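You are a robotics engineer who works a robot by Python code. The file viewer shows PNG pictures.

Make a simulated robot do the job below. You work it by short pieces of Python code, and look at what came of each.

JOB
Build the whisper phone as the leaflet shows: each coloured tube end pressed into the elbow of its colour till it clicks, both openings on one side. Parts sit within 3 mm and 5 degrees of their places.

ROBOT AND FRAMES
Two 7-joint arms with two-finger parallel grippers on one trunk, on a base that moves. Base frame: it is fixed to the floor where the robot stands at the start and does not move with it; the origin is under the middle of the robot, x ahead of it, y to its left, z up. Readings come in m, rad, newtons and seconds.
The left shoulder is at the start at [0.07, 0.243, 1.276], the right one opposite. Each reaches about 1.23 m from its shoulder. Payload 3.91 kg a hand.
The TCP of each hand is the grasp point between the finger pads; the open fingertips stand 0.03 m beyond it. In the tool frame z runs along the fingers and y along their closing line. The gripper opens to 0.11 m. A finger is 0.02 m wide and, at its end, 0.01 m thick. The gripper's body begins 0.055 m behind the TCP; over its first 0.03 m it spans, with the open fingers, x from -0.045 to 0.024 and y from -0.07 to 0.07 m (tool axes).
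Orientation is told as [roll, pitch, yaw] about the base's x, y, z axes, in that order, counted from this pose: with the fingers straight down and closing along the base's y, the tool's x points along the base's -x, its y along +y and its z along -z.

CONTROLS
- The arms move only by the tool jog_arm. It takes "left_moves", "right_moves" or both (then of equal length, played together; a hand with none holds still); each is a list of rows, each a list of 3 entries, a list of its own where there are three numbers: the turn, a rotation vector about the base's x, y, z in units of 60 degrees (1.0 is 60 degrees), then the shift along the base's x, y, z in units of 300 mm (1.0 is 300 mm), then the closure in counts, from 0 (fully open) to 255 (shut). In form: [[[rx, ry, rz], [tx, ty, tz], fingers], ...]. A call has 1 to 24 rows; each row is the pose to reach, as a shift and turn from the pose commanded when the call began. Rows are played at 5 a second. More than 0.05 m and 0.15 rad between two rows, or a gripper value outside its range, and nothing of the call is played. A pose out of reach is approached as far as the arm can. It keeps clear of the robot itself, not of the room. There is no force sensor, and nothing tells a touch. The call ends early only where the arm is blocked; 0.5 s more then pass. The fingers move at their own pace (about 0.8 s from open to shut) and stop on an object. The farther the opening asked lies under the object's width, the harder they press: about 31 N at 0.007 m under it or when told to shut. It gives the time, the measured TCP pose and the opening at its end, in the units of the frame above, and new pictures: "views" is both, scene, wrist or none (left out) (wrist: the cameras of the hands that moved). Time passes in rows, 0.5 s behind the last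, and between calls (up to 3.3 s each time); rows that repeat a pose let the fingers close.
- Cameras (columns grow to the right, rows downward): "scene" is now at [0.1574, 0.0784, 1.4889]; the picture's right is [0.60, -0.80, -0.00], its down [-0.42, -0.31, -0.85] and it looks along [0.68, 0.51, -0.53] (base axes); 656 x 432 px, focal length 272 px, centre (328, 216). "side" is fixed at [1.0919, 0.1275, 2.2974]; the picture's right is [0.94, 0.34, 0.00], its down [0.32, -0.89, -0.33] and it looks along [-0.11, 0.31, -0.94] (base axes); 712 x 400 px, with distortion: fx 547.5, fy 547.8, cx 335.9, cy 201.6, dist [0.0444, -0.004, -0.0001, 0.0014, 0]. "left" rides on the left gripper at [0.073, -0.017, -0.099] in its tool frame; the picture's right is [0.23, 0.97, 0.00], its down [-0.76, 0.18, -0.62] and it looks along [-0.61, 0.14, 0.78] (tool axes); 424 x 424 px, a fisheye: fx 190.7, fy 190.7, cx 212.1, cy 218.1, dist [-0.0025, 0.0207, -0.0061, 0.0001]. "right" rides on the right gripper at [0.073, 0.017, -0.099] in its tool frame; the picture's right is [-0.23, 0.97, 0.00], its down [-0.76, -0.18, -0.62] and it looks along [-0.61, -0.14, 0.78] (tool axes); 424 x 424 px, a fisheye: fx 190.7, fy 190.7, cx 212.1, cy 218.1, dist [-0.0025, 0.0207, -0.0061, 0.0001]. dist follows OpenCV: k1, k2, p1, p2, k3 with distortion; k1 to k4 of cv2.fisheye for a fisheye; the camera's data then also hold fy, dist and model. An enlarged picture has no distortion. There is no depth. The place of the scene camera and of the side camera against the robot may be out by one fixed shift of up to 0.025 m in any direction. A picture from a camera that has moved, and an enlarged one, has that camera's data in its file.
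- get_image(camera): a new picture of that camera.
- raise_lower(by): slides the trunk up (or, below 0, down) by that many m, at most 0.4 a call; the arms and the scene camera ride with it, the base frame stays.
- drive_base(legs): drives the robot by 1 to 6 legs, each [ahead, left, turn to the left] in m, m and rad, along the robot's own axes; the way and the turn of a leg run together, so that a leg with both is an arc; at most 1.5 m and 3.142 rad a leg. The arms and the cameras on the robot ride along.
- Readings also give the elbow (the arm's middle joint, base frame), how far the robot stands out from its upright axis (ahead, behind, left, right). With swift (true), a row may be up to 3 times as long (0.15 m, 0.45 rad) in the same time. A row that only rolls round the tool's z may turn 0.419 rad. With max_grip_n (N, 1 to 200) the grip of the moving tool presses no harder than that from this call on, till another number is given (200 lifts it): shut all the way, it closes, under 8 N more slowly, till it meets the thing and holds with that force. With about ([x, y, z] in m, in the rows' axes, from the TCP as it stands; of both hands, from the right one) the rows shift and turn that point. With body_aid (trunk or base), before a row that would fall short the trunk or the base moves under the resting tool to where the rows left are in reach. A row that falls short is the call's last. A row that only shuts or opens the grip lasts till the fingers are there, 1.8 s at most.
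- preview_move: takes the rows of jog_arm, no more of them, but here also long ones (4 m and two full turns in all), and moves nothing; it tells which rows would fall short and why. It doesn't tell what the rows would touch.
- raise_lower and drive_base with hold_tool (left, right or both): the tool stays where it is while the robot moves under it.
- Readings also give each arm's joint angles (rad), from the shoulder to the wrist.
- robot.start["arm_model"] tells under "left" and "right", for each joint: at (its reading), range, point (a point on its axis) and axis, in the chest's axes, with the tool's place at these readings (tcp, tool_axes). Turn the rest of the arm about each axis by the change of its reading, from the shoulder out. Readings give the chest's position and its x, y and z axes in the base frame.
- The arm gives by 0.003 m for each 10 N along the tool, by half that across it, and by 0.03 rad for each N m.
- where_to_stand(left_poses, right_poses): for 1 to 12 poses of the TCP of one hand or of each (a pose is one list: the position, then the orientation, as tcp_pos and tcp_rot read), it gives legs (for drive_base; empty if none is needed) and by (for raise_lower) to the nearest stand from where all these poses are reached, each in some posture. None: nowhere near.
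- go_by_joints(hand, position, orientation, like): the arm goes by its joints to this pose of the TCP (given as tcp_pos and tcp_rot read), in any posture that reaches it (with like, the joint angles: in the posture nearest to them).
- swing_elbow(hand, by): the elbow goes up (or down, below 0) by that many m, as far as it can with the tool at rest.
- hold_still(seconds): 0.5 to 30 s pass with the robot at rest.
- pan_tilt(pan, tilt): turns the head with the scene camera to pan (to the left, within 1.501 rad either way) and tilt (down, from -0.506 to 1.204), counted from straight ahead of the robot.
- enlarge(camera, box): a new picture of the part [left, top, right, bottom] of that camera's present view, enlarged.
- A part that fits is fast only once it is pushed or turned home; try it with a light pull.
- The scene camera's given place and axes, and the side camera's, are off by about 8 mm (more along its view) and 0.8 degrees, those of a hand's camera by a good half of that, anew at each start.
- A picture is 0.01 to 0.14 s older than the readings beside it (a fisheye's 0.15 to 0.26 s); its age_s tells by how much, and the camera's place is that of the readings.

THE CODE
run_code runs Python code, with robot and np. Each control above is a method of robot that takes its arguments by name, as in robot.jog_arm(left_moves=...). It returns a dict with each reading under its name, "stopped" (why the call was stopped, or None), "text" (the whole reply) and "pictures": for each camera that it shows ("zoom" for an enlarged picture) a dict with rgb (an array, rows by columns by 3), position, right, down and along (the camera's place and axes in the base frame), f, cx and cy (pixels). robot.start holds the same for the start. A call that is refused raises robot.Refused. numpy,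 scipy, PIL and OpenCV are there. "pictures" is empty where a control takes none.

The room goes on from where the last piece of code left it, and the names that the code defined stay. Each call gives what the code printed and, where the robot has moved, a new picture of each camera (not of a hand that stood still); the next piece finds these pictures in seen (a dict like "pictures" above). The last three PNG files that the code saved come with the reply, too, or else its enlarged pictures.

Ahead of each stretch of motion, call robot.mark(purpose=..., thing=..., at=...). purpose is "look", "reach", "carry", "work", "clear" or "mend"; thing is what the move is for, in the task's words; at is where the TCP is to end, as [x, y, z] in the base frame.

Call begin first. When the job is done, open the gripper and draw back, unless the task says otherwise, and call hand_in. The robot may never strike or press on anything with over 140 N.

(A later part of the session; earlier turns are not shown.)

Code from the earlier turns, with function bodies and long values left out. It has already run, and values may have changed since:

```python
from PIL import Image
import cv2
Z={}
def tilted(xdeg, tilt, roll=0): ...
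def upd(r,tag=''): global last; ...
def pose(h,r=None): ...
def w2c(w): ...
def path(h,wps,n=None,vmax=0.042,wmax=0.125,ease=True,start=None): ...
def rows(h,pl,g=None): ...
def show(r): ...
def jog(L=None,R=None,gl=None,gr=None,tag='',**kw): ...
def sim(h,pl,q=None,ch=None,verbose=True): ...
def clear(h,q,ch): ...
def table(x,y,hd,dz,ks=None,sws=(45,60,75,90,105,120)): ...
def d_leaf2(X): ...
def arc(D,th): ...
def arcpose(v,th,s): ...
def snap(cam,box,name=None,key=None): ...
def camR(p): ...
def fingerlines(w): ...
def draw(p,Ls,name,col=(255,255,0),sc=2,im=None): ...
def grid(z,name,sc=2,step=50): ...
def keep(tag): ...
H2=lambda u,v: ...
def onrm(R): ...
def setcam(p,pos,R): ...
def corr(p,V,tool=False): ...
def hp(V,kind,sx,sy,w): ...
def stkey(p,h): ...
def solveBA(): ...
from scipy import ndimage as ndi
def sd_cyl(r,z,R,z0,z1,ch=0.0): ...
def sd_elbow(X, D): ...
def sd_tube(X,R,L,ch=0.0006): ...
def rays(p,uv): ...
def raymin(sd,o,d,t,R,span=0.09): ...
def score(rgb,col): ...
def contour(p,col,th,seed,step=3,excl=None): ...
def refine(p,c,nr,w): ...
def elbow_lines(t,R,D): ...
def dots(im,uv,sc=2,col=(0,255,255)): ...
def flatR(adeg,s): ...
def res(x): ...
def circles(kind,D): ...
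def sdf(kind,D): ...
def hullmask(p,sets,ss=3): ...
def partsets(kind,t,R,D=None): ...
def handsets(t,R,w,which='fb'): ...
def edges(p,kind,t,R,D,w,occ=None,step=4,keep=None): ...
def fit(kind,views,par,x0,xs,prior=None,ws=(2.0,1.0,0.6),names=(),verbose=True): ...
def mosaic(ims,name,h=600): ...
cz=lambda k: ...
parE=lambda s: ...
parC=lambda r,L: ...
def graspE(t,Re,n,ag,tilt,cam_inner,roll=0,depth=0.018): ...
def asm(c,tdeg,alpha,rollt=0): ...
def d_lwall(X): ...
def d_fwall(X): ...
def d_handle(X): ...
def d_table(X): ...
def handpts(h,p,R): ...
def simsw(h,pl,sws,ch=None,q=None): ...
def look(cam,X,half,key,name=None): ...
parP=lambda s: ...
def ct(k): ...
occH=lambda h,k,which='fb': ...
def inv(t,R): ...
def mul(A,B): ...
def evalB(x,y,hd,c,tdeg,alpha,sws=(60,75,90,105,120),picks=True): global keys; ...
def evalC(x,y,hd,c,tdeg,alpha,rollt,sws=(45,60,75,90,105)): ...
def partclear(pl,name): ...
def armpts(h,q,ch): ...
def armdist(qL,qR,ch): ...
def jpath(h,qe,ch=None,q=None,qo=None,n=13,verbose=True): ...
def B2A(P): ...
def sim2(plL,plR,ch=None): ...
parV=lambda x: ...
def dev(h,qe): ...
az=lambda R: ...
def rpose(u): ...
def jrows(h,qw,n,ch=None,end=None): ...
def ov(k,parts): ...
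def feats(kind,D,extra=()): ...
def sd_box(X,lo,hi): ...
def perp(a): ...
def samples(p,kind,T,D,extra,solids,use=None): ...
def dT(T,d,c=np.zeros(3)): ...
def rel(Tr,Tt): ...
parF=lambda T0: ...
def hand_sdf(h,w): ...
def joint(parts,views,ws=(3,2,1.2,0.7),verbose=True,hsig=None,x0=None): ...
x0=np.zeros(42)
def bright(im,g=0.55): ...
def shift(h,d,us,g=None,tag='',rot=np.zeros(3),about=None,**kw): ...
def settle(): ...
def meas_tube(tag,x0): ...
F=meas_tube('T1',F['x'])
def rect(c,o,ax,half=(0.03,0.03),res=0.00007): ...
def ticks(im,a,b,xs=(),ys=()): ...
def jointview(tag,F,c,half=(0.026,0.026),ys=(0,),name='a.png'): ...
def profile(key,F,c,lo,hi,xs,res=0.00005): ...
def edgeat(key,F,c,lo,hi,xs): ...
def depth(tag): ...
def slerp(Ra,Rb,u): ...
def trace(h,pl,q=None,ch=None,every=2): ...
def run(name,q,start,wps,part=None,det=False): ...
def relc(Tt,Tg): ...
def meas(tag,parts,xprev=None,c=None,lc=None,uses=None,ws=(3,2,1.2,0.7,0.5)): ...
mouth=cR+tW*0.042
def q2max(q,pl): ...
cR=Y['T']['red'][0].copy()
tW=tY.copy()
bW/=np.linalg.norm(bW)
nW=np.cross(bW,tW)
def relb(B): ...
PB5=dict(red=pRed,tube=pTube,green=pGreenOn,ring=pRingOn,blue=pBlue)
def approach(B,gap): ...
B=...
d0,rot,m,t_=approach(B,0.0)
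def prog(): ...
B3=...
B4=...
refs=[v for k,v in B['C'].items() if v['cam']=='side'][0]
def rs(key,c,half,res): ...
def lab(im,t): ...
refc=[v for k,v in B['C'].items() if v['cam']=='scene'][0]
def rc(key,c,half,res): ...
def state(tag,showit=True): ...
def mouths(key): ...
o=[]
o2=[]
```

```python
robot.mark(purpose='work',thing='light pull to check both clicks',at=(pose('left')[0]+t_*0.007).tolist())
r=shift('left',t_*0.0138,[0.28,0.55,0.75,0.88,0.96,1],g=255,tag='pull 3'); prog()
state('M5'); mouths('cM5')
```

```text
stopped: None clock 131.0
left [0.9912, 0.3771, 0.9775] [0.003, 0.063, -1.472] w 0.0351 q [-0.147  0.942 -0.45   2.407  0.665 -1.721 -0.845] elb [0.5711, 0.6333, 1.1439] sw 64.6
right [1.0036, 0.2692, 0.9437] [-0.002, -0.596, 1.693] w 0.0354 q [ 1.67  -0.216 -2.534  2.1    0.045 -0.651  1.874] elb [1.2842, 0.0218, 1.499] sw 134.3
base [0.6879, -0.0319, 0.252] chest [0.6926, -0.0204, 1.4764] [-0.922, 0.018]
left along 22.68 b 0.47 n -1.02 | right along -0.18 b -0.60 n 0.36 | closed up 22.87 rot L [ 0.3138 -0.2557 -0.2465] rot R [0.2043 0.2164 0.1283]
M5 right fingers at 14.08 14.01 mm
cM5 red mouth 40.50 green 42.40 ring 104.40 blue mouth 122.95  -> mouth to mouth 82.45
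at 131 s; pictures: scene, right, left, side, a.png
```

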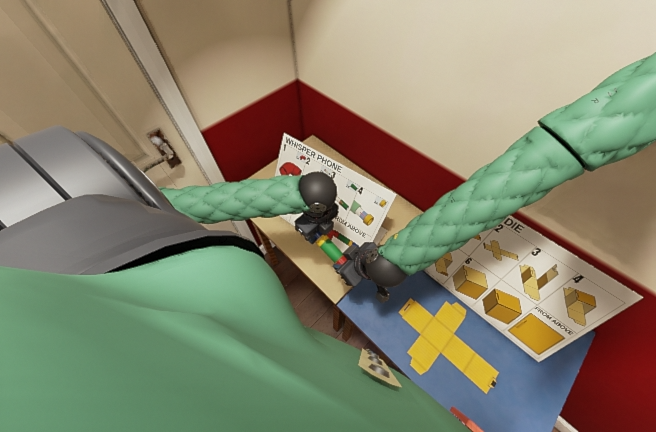

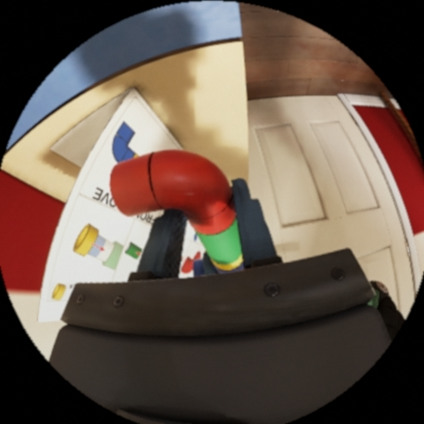

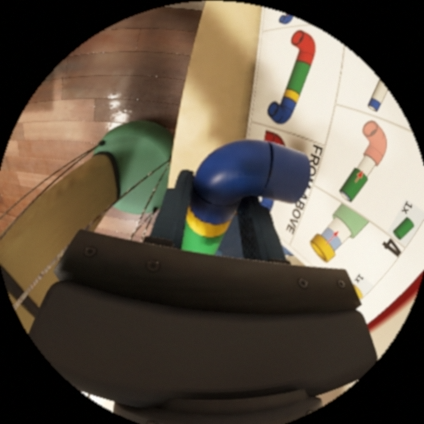

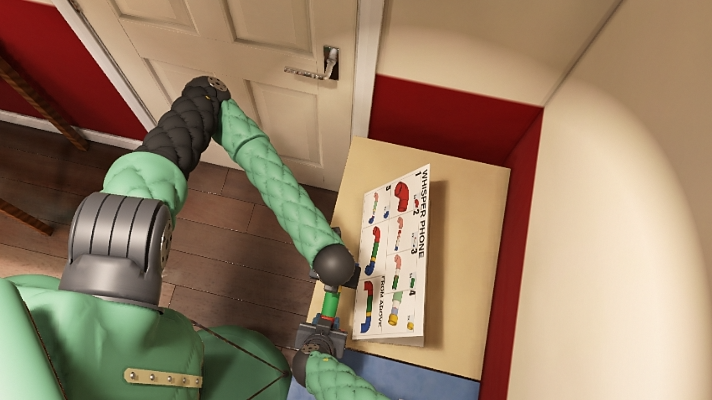

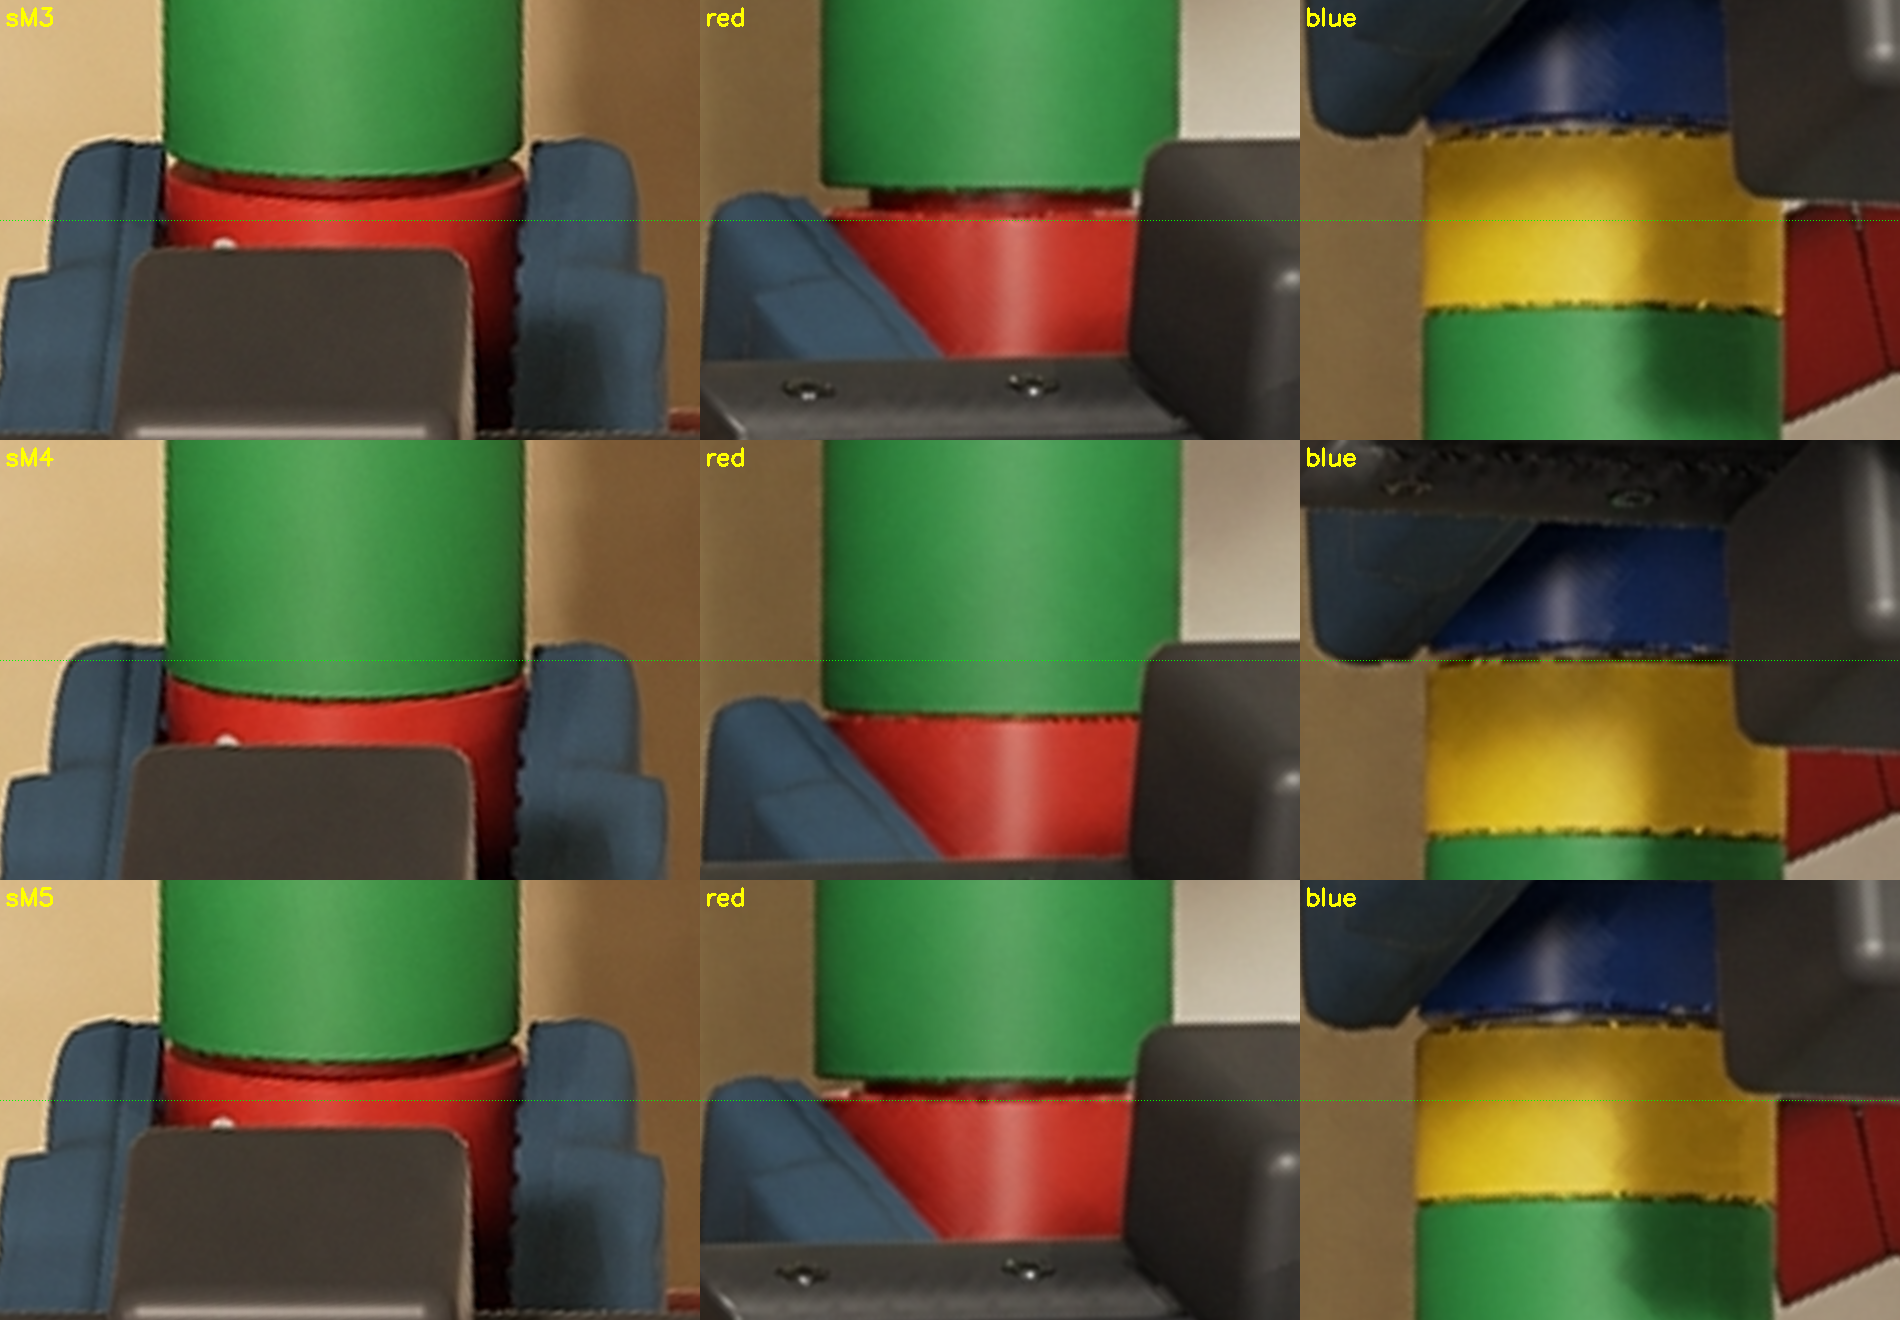

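```python
robot.mark(purpose='mend',thing='red tube end drawn out for a fresh start',at=(pose('left')[0]+t_*0.0207).tolist())
r=shift('left',t_*0.0207,[0.12,0.32,0.55,0.76,0.92,1],g=255,tag='draw out'); prog()
state('M6',False)
jointview('M6r',B,cR+tW*0.05,half=(0.026,0.026),name='a.png')
jointview('M6a',B,cR+tW*0.1,half=(0.04,0.075),name='b.png')
```

```text
stopped: None clock 132.5
left [0.9878, 0.3959, 0.9842] [0.0, 0.058, -1.476] w 0.0351 q [-0.168  0.988 -0.41   2.405  0.71  -1.689 -0.862] elb [0.5631, 0.6475, 1.1667] sw 68.2
right [1.0043, 0.269, 0.9428] [-0.004, -0.596, 1.693] w 0.0354 q [ 1.67  -0.216 -2.534  2.1    0.045 -0.651  1.874] elb [1.2876, 0.0199, 1.4947] sw 134.3
base [0.6879, -0.0319, 0.252] chest [0.6926, -0.0202, 1.4764] [-0.922, 0.018]
left along 2.49 b -0.77 n -0.18 | right along 0.35 b 0.08 n -0.42 | closed up 2.14 rot L [ 0.0113 -0.1138 -0.465 ] rot R [0.2159 0.1222 0.0641]
M6 right fingers at 13.95 13.94 mm
at 133 s; pictures: scene, left, side, a.png, b.png
```

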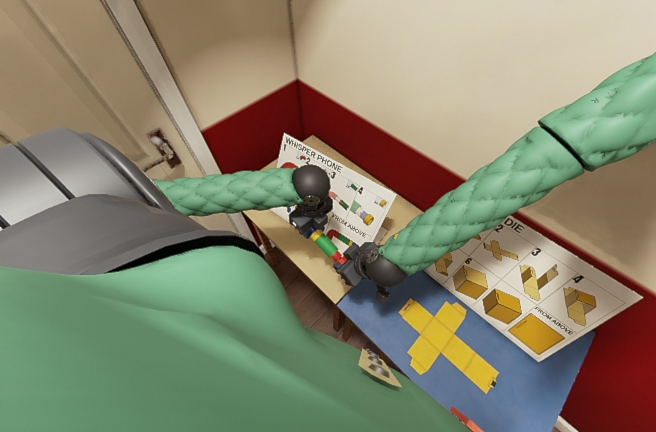

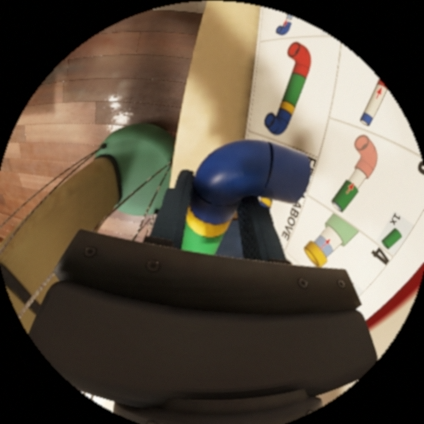

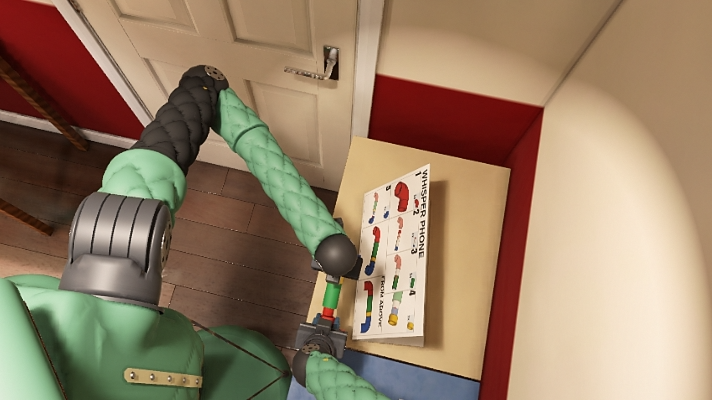

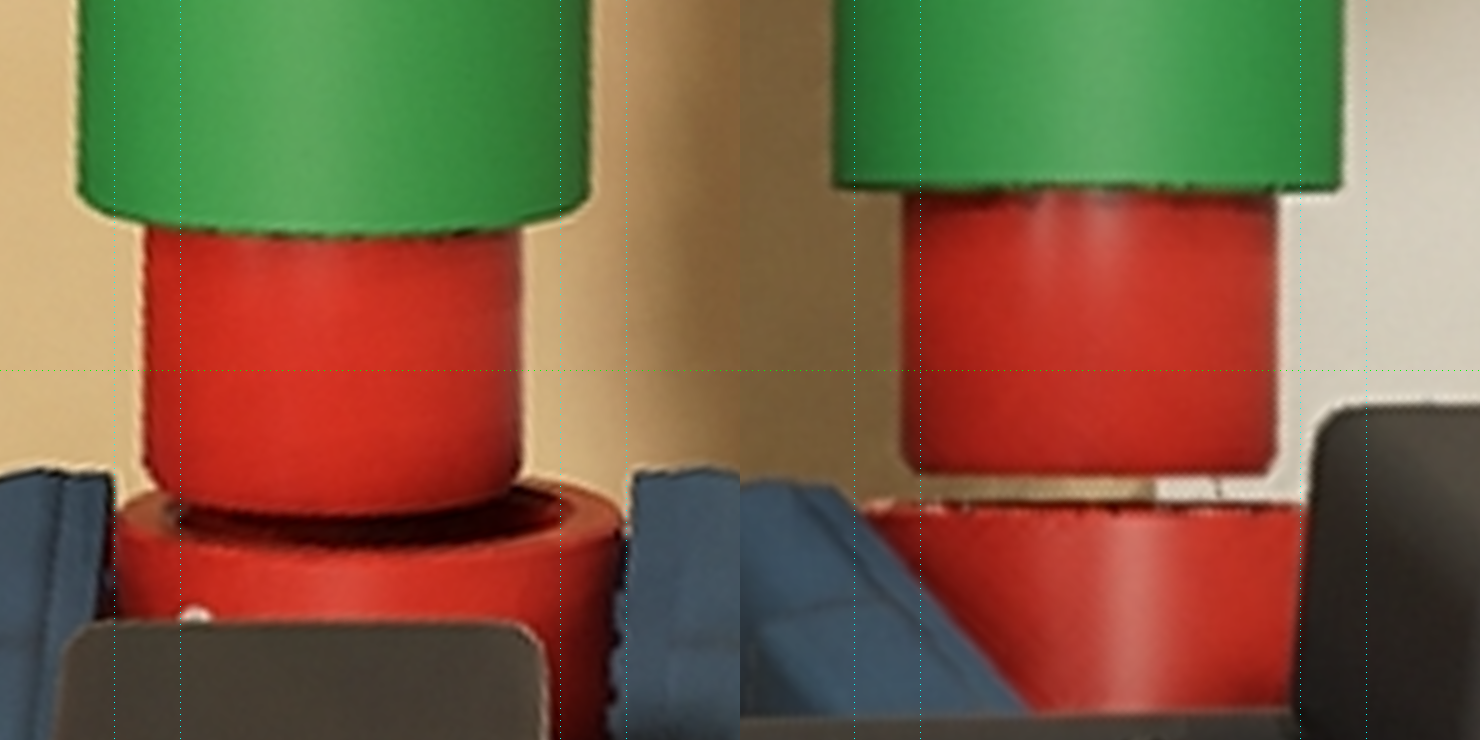

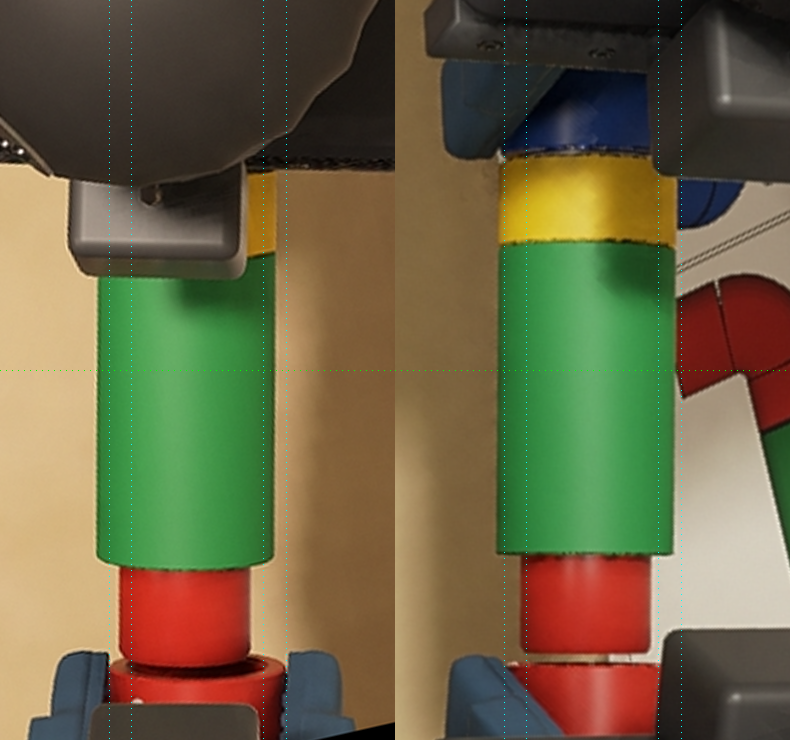

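```python
HL=pose('left');HR=pose('right')
Tblue=mul(HL,B4['In']['blue'])
Tred=mul(HR,B['In']['red']);Tt0=mul(Tred,B['In']['tube'])
Tt1=(Tt0[0]+t_*0.0222-bW*0.0022,Tt0[1])
PB6={'red':PB5['red'],
 'tube':dict(kind='tube',T=mul(inv(HL),Tt1),hand='left',sig=[.002,.002,.002,.015,.015,.0001]),
 'green':dict(PB5['green']),'ring':dict(PB5['ring']),'blue':dict(PB5['blue'],T=B3['In']['blue'])}
x0=np.r_[B['x'][:6],np.zeros(24),B['x'][-30:]]
N1=meas('N1',PB6,xprev=x0,c=cR+tW*0.09,lc=cR+tW*0.155+bW*0.01,uses=dict(l=dict(red=[],ring=['s'],tube=[]),r=dict(blue=[])))
print('tube in red:',rel(N1['T']['red'],N1['T']['tube'])); print('blue on tube:',relb(N1))
def sil(key,c,r,ref,res=0.00005,half=0.003):
    """lateral middle of a cylinder's silhouette at c"""
    im,w,a,b=rect(setcam(Z[key],ref['position'],camR(ref)),c,tW,(0.026,half),res=res);p=im.astype(float).mean(0);g=np.linalg.norm(ndi.gaussian_filter1d(p,4,axis=0,order=1),axis=1);o=[]
    for s_ in (-1,1):
        k=np.abs(a-s_*r+0.0015)<0.0032;i=np.where(k)[0][g[k].argmax()];ww=np.maximum(g-0.6*g[i],0)*(np.abs(a-a[i])<0.001);o.append((a*ww).sum()/ww.sum())
    return np.array(o)*1e3,w
for cam,ref,ks in (('s',refs,('sG1','sB2','sB3','sB4','sM0','sM3','sM5','sN1')),('c',refc,('cB2','cB3','cB4','cM0','cM3','cM5','cN1'))):
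    for k in ks:
        if k=='sG1': continue
        s0=0.02 if 'N1' in k else 0
        o1,w=sil(k,cR+tW*(0.056+s0),0.018,ref);o2,w=sil(k,cR+tW*(0.082+s0),0.018,ref);print(k,o1.round(2),o1.mean().round(2),o2.round(2),o2.mean().round(2))
    print('w: b %.2f n %.2f'%(w@bW,w@nW))
```

```text
Traceback (most recent call last):
  File "code112", line 6, in <module>
    'tube':dict(kind='tube',T=mul(inv(HL),Tt1),hand='left',sig=[.002,.002,.002,.015,.015,.0001]),
                                  ~~~^^^^
TypeError: inv() missing 1 required positional argument: 'R'
at 133 s; pictures: none, as the robot has not moved
```

```python
PB6={'red':PB5['red'],
 'tube':dict(kind='tube',T=mul(inv(*HL),Tt1),hand='left',sig=[.002,.002,.002,.015,.015,.0001]),
 'green':dict(PB5['green']),'ring':dict(PB5['ring']),'blue':dict(PB5['blue'],T=B3['In']['blue'])}
x0=np.r_[B['x'][:6],np.zeros(24),B['x'][-30:]]
N1=meas('N1',PB6,xprev=x0,c=cR+tW*0.09,lc=cR+tW*0.155+bW*0.01,uses=dict(l=dict(red=[],ring=['s'],tube=[]),r=dict(blue=[])))
print('tube in red:',rel(N1['T']['red'],N1['T']['tube'])); print('blue on tube:',relb(N1))
def sil(key,c,r,ref,res=0.00005,half=0.003):
    """lateral middle of a cylinder's silhouette at c"""
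    im,w,a,b=rect(setcam(Z[key],ref['position'],camR(ref)),c,tW,(0.026,half),res=res);p=im.astype(float).mean(0);g=np.linalg.norm(ndi.gaussian_filter1d(p,4,axis=0,order=1),axis=1);o=[]
    for s_ in (-1,1):
        k=np.abs(a-s_*r+0.0015)<0.0032;i=np.where(k)[0][g[k].argmax()];ww=np.maximum(g-0.6*g[i],0)*(np.abs(a-a[i])<0.001);o.append((a*ww).sum()/ww.sum())
    return np.array(o)*1e3,w
for cam,ref,ks in (('s',refs,('sB2','sB3','sB4','sM0','sM3','sM5','sN1')),('c',refc,('cB2','cB3','cB4','cM0','cM3','cM5','cN1'))):
    for k in ks:
        s0=0.02 if 'N1' in k else 0
        o1,w=sil(k,cR+tW*(0.062+s0),0.018,ref);o2,w=sil(k,cR+tW*(0.086+s0),0.018,ref);print(k,o1.round(2),o1.mean().round(2),o2.round(2),o2.mean().round(2))
    print('w: b %.2f n %.2f'%(w@bW,w@nW))
```

```text
lN1 green {-1: (17, 0.05)}
lN1 ring {-1: (6, 0.13)}
lN1 blue {-1: (74, 0.32), 0: (24, 0.19), 1: (14, 0.19)}
rN1 red {-1: (75, 0.33), 0: (17, 0.25), 1: (27, 0.08)}
rN1 tube {-1: (7, 0.08), 2: (28, 0.16)}
rN1 green {-1: (31, 0.15), 0: (21, 0.29), 1: (4, 0.35)}
rN1 ring {-1: (1, 0.03)}
sN1 red {0: (23, 0.19)}
sN1 tube {-1: (16, 0.13), 0: (25, 0.03)}
sN1 green {-1: (58, 0.02), 0: (25, 0.09), 1: (3, 0.74)}
sN1 ring {-1: (5, 0.12), 0: (3, 0.48)}
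cN1 red {0: (32, 0.3)}
cN1 tube {-1: (14, 0.15), 0: (22, 0.05)}
cN1 green {-1: (62, 0.07), 0: (23, 0.14), 1: (23, 0.38)}
cN1 ring {-1: (12, 0.26), 0: (23, 0.15), 1: (15, 0.17)}
cN1 blue {0: (9, 0.47)}
  d red [0.03 0.02 0.09] [ 0.02 -0.03  0.06]
  d tube [-0.66 -1.23  0.63] [ 0.35  0.15 -0.  ]
  d green [0.06 0.58 0.49] [ 0.09  0.03 -0.  ]
  d ring [0.09 0.18 0.22] [-0.06  0.02  0.  ]
  d blue [ 0.22 -0.1   0.32] [-0.28 -0.28  0.5 ]
  d lN1 [ 0.02 -0.07  0.1 ] [ 0.12 -0.02  0.13]
  d rN1 [ 0.02  0.07 -0.  ] [ 0.07  0.   -0.04]
  d sN1 [-0.14 -1.31  0.16] [ 0.06 -0.   -0.01]
  d cN1 [ 0.67 -1.13  3.94] [ 0.05 -0.01 -0.02]
  d right hand [-1.28 -0.03 -0.28] [0.   0.18 0.02]
tube in red: gap 1.62  b -2.88  z(-n) -0.67 mm; tilt b 0.38 z -0.62 deg
blue on tube: gap -21.05  b 0.84  z(-n) 1.44 mm; tilt b -0.80 z 0.98; roll -0.25 deg
sB2 [-18.53  17.48] -0.53 [-18.54  17.42] -0.56
sB3 [-18.88  17.12] -0.88 [-19.23  16.74] -1.24
sB4 [-18.61  17.4 ] -0.6 [-18.6   17.39] -0.61
sM0 [-18.93  17.09] -0.92 [-18.96  17.02] -0.97
sM3 [-18.8   17.25] -0.77 [-18.83  17.18] -0.82
sM5 [-19.1   16.93] -1.08 [-19.15  16.85] -1.15
sN1 [-20.57  15.5 ] -2.53 [-20.43  15.62] -2.41
w: b 1.00 n -0.05
cB2 [-18.21  17.64] -0.28 [-18.17  17.73] -0.22
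cB3 [-18.47  17.44] -0.51 [-18.64  17.28] -0.68
cB4 [-17.98  17.96] -0.01 [-17.83  18.09] 0.13
cM0 [-18.23  17.74] -0.25 [-18.13  17.85] -0.14
cM3 [-17.96  18.  ] 0.02 [-17.87  18.09] 0.11
cM5 [-18.61  17.32] -0.64 [-18.58  17.34] -0.62
cN1 [-19.45  16.53] -1.46 [-19.28  16.95] -1.16
w: b 0.95 n 0.31
at 133 s; pictures: a.png, b.png
```

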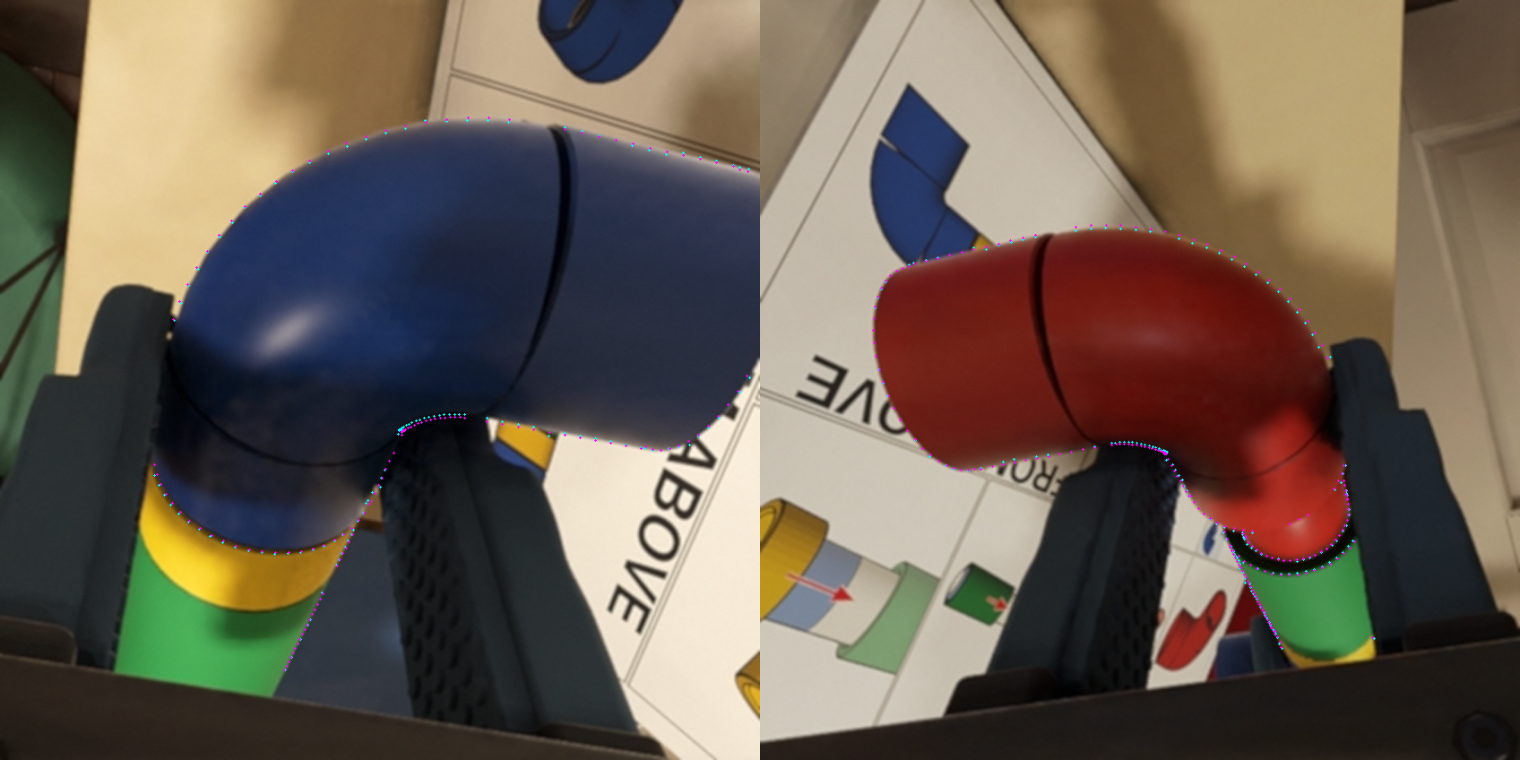

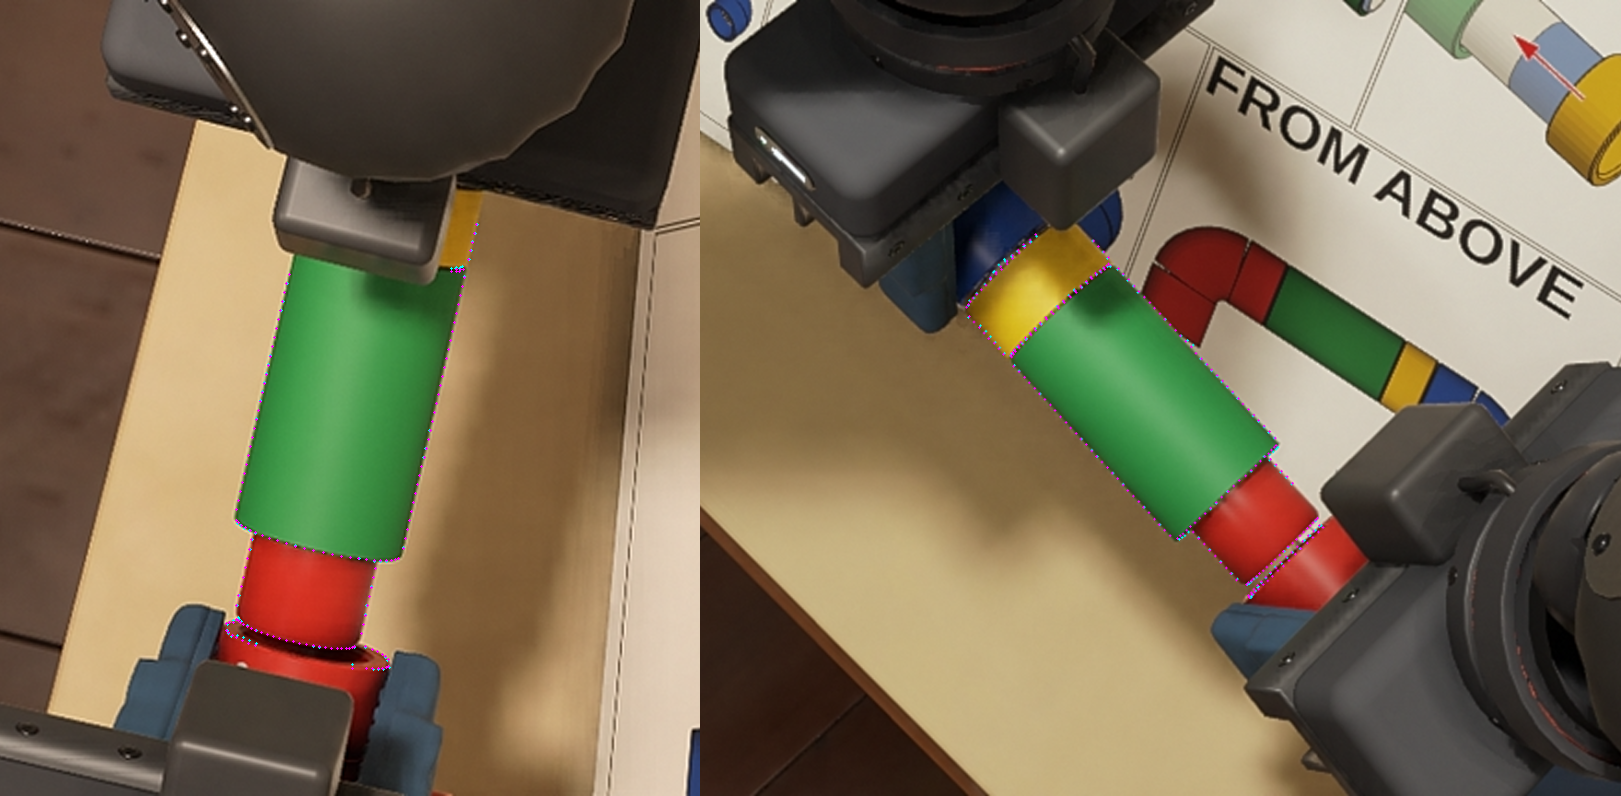

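```python
def shiftof(k0,k1,fn,c,half,box):
    A=fn(k0,c,half,0.00005).astype(np.float32);Bm=fn(k1,c,half,0.00005).astype(np.float32)
    x0,y0,x1,y1=box;T=A[y0:y1,x0:x1];res=cv2.matchTemplate(Bm,T,cv2.TM_CCOEFF_NORMED);y,x=np.unravel_index(res.argmax(),res.shape)
    return round((x-x0)*0.05,2),round((y-y0)*0.05,2),round(float(res.max()),3)
c_=cR+tW*0.035
for k in ('sT1','sT4','sG3','sM0','sM3','sM5','sM6','sN1'): print(k,shiftof('sY2',k,rs,c_,(0.035,0.022),(60,230,330,600)),shiftof('sY2',k,rs,c_,(0.035,0.022),(1060,230,1350,600)))
for k in ('cT1','cB2','cB3','cM0','cM3','cM5','cM6','cN1'): print(k,shiftof('cY2',k,rc,c_,(0.04,0.022),(180,250,420,600)),shiftof('cY2',k,rc,c_,(0.04,0.022),(1060,150,1350,600)))
for nm,ref,ks in (('s',refs,('sT1','sG1','sN1')),('c',refc,('cT1','cG1','cG2','cN1'))):
    for k in ks:
        o1,w=sil(k,cR+tW*0.054,0.01335,ref);o2,w=sil(k,cR+tW*0.06,0.01335,ref,half=0.002);print(k,o1.round(2),o1.mean().round(2),o2.round(2),o2.mean().round(2))
Image.fromarray(np.vstack([np.hstack([lab(rs(k,c_+tW*0.01,(0.035,0.03),0.0001),k) for k in ('sT4','sN1')]),np.hstack([lab(rc(k,c_+tW*0.01,(0.035,0.03),0.0001),k) for k in ('cG1','cN1')])])).save('a.png')
```

```text
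sT1 (np.float64(0.05), np.float64(-0.35), 0.991) (np.float64(0.2), np.float64(-0.3), 0.891)
sT4 (np.float64(-0.2), np.float64(-1.15), 0.99) (np.float64(-0.1), np.float64(-1.15), 0.915)
sG3 (np.float64(0.15), np.float64(0.2), 0.995) (np.float64(0.15), np.float64(0.2), 0.993)
sM0 (np.float64(-0.25), np.float64(-0.3), 0.994) (np.float64(-0.25), np.float64(-0.35), 0.989)
sM3 (np.float64(-0.05), np.float64(-0.25), 0.995) (np.float64(-0.05), np.float64(-0.3), 0.991)
sM5 (np.float64(-0.3), np.float64(-0.2), 0.994) (np.float64(-0.25), np.float64(-0.25), 0.991)
sM6 (np.float64(0.3), np.float64(-0.35), 0.992) (np.float64(0.4), np.float64(-0.3), 0.966)
sN1 (np.float64(0.25), np.float64(-0.3), 0.992) (np.float64(0.3), np.float64(-0.25), 0.967)
cT1 (np.float64(0.05), np.float64(-0.2), 0.945) (np.float64(0.2), np.float64(0.1), 0.851)
cB2 (np.float64(-0.1), np.float64(-1.0), 0.978) (np.float64(-0.15), np.float64(-0.75), 0.997)
cB3 (np.float64(-0.1), np.float64(-1.05), 0.98) (np.float64(-0.2), np.float64(-0.75), 0.995)
cM0 (np.float64(-0.35), np.float64(-1.05), 0.994) (np.float64(-0.1), np.float64(-0.9), 0.974)
cM3 (np.float64(-0.05), np.float64(-1.25), 0.994) (np.float64(0.15), np.float64(-1.1), 0.987)
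cM5 (np.float64(-0.5), np.float64(-0.85), 0.995) (np.float64(-0.45), np.float64(-0.75), 0.991)
cM6 (np.float64(0.0), np.float64(-0.75), 0.988) (np.float64(1.35), np.float64(-0.7), 0.833)
cN1 (np.float64(0.0), np.float64(-0.75), 0.987) (np.float64(1.55), np.float64(-0.7), 0.831)
sT1 [-12.93  13.65] 0.36 [-12.99  13.62] 0.31
sG1 [-13.36  12.65] -0.35 [-13.55  12.04] -0.76
sN1 [-16.01  10.54] -2.74 [-16.    10.62] -2.69
cT1 [-12.02  14.33] 1.15 [-12.04  14.33] 1.14
cG1 [-13.13  13.35] 0.11 [-13.1   12.43] -0.34
cG2 [-13.07  12.35] -0.36 [-13.08  12.6 ] -0.24
cN1 [-14.67  11.78] -1.44 [-14.64  11.83] -1.41
at 133 s; pictures: a.png
```

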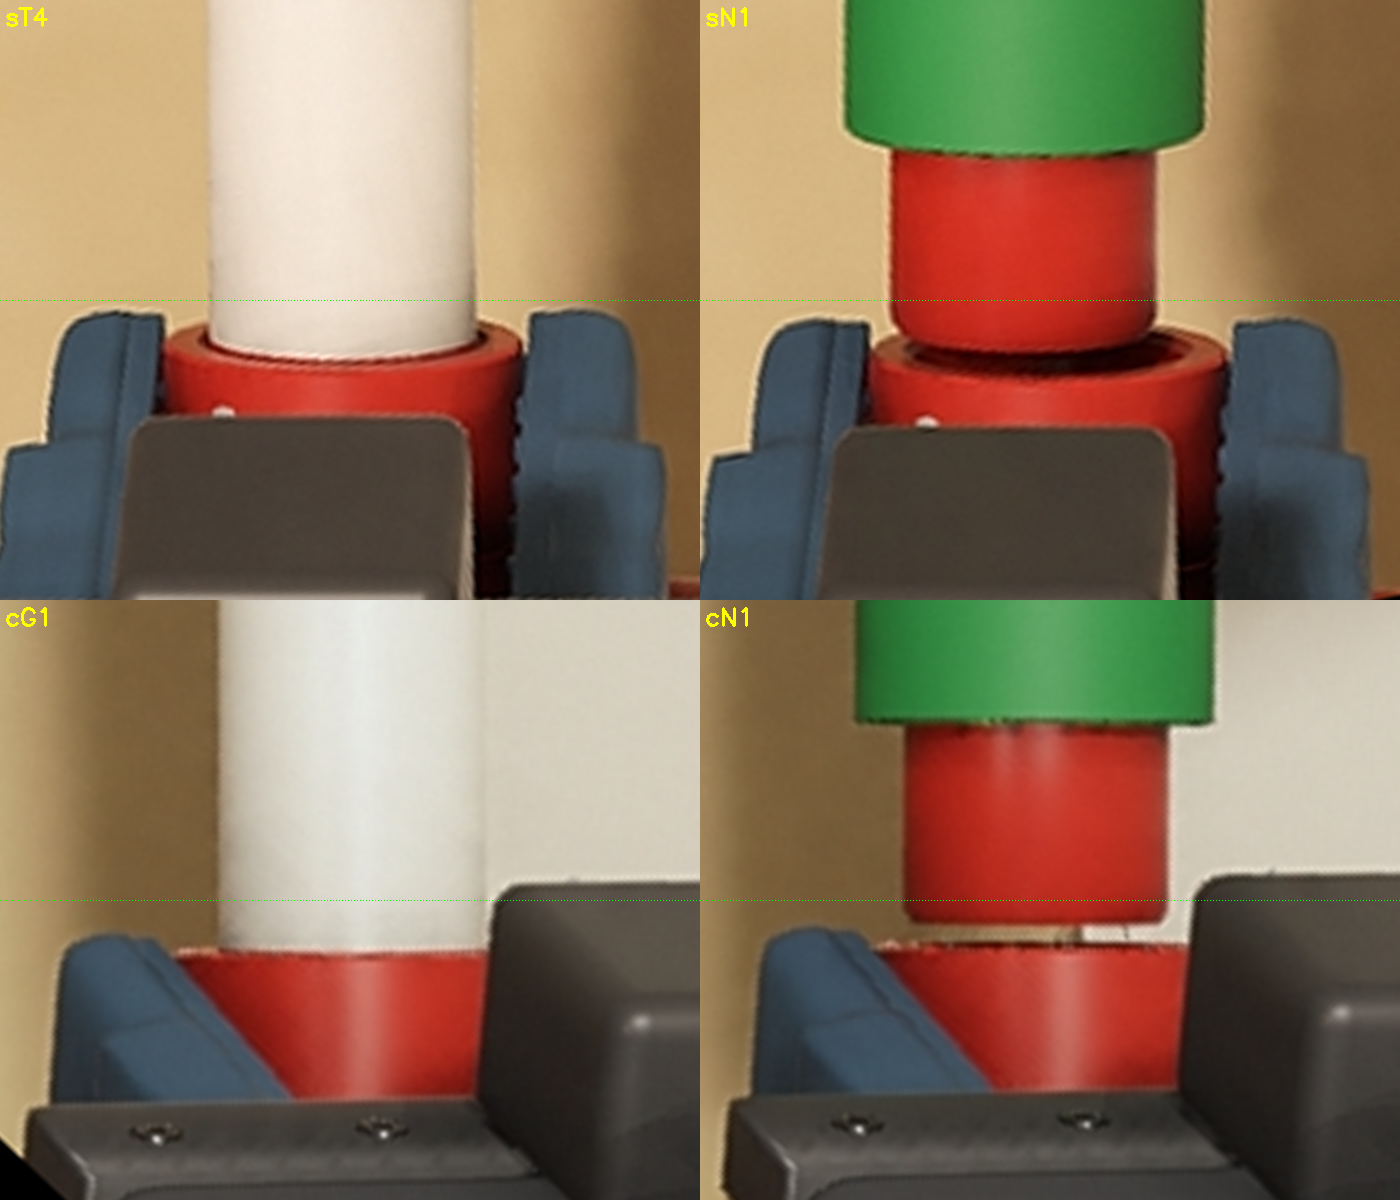

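```python
print(rel(F['T']['red'],F['T']['tube']))
tip=cR+tW*0.044
rot_=np.cross(t_+bW*np.radians(0.33)+nW*np.radians(0.3),t_)
print(np.degrees(rot_))
robot.mark(purpose='mend',thing='red tube end lined up with the red elbow',at=(pose('left')[0]+bW*0.0018-nW*0.0018-t_*0.001).tolist())
r=shift('left',bW*0.0024-nW*0.0013-t_*0.0008,[0.6,1],g=255,rot=rot_,about=tip,tag='align'); prog()
def lateral(tag,s0,tube=True):
    look('side',cR+tW*0.07,0.07,'s'+tag);look('scene',cR+tW*0.075,0.06,'c'+tag)
    fs=shiftof('sY2','s'+tag,rs,cR+tW*0.035,(0.035,0.022),(60,230,330,600));fc=shiftof('cY2','c'+tag,rc,cR+tW*0.035,(0.04,0.022),(180,250,420,600))
    print('right hand side',np.round(fs,2),'scene',np.round(fc,2))
    o={}
    for nm,ref,f_,z0 in (('s',refs,fs,-0.55),('c',refc,fc,0.25)):
        g1=sil(nm+tag,cR+tW*(0.052+s0),0.018,ref)[0].mean();g2=sil(nm+tag,cR+tW*(0.08+s0),0.018,ref)[0].mean()
        t1=sil(nm+tag,cR+tW*(0.034+s0),0.01335,ref,half=0.002)[0].mean() if tube else np.nan
        o[nm]=t1-f_[0]-z0;print(nm,'tube %.2f green %.2f %.2f (socket at %.2f) tilt %.2f deg'%(t1,g1,g2,f_[0]+z0,np.degrees((g2-g1)/28)))
    if tube: print('offset b,n',np.linalg.solve([[1,-0.05],[0.95,0.31]],[o['s'],o['c']]).round(2))
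    Image.fromarray(np.hstack([lab(rs('s'+tag,cR+tW*0.05,(0.035,0.035),0.0001),'side'),lab(rc('c'+tag,cR+tW*0.05,(0.035,0.035),0.0001),'scene')])).save('a.png')
lateral('N2',0.021)
```

```text
gap 3.52  b 0.84  z(-n) -0.14 mm; tilt b -0.06 z -0.11 deg
[-0.2876 -0.1312  0.3146]
stopped: None clock 133.3
left [0.9909, 0.3962, 0.9813] [-0.001, 0.061, -1.468] w 0.0351 q [-0.162  0.983 -0.412  2.4    0.709 -1.693 -0.857] elb [0.565, 0.6465, 1.1633] sw 67.8
right [1.0041, 0.269, 0.9428] [-0.004, -0.596, 1.693] w 0.0354 q [ 1.67  -0.216 -2.534  2.1    0.045 -0.651  1.874] elb [1.2876, 0.0199, 1.4947] sw 134.3
base [0.6879, -0.0319, 0.252] chest [0.6927, -0.0202, 1.4764] [-0.922, 0.018]
left along 3.40 b 2.34 n -2.94 | right along 0.33 b -0.12 n -0.42 | closed up 3.07 rot L [ 0.1768 -0.0393 -0.0034] rot R [0.2159 0.1222 0.0641]
right hand side [ 0.1  -0.35  0.99] scene [-0.1  -0.85  0.99]
s tube 0.24 green 0.21 0.14 (socket at -0.45) tilt -0.14 deg
c tube 0.81 green 0.53 0.65 (socket at 0.15) tilt 0.26 deg
offset b,n [0.69 0.03]
at 133 s; pictures: scene, side, a.png
```

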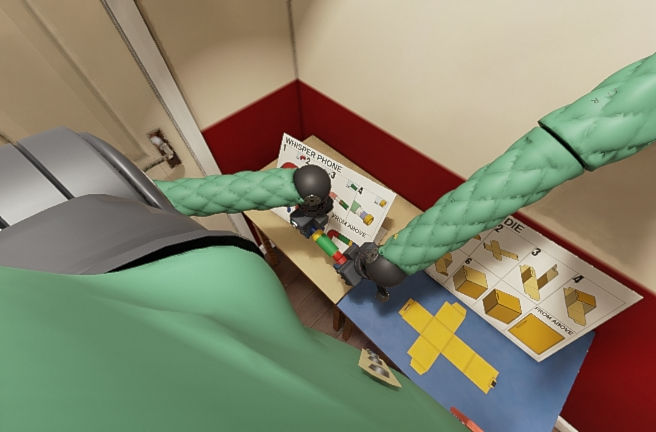

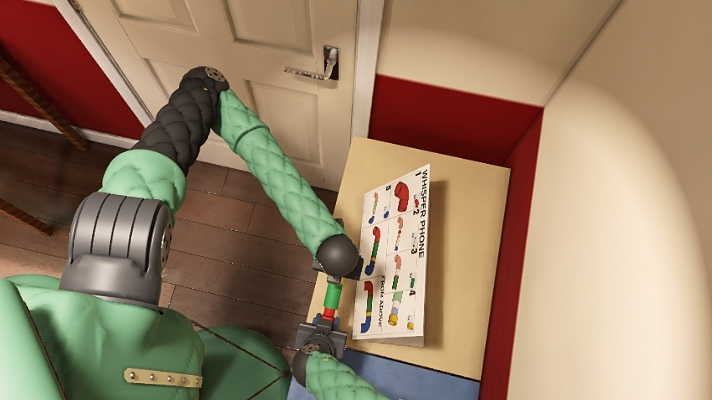

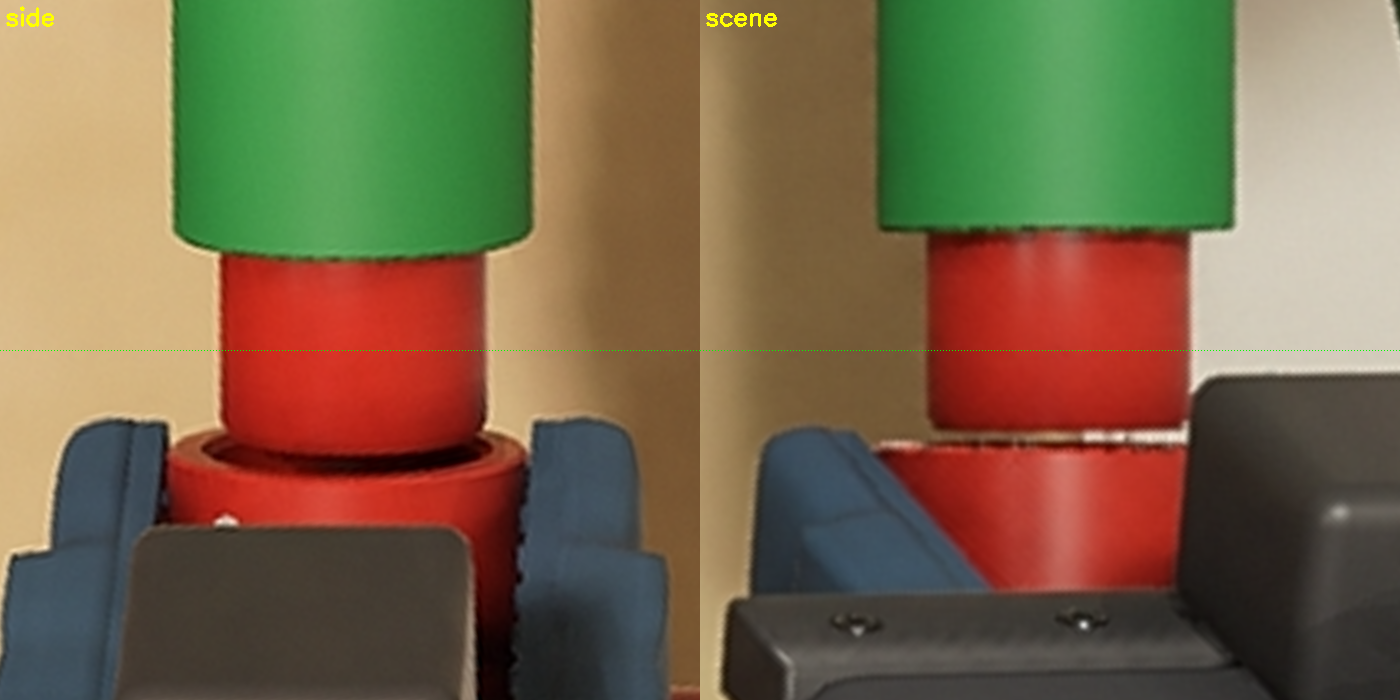

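```python
robot.mark(purpose='mend',thing='red tube end into the red elbow',at=(pose('left')[0]-t_*0.0163).tolist())
pL_,RL_=pose('left')
pl=[(pL_-bW*0.0004*min(1,a_/0.002)-tW*a_,RL_) for a_ in (0.0015,0.004,0.008,0.0125,0.0163)]
r=jog(L=pl,gl=255,tag='insert again'); prog()
lateral('N3',0.006,tube=False); state('N3s',False); mouths('cN3s')
```

```text
stopped: None clock 134.6
left [0.9928, 0.3818, 0.9766] [-0.002, 0.057, -1.47] w 0.0351 q [-0.145  0.953 -0.447  2.4    0.681 -1.709 -0.846] elb [0.5692, 0.6379, 1.1472] sw 65.5
right [1.0042, 0.269, 0.9426] [-0.004, -0.591, 1.693] w 0.0354 q [ 1.67  -0.218 -2.534  2.1    0.047 -0.651  1.874] elb [1.2838, 0.0186, 1.4983] sw 134.3
base [0.6879, -0.0319, 0.252] chest [0.6928, -0.0205, 1.4764] [-0.922, 0.018]
left along 18.66 b 2.59 n -3.19 | right along 0.40 b -0.02 n -0.61 | closed up 18.27 rot L [-0.057  -0.0058 -0.1146] rot R [-0.0685  0.0874  0.0639]
right hand side [ 0.3  -0.3   0.99] scene [-0.25 -0.85  1.  ]
s tube nan green -0.12 -0.14 (socket at -0.25) tilt -0.04 deg
c tube nan green -0.21 -0.21 (socket at 0.00) tilt -0.01 deg
N3s right fingers at 14.04 14.03 mm
cN3s red mouth 41.15 green 45.35 ring 107.25 blue mouth 126.00  -> mouth to mouth 84.85
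at 135 s; pictures: scene, left, side, a.png
```

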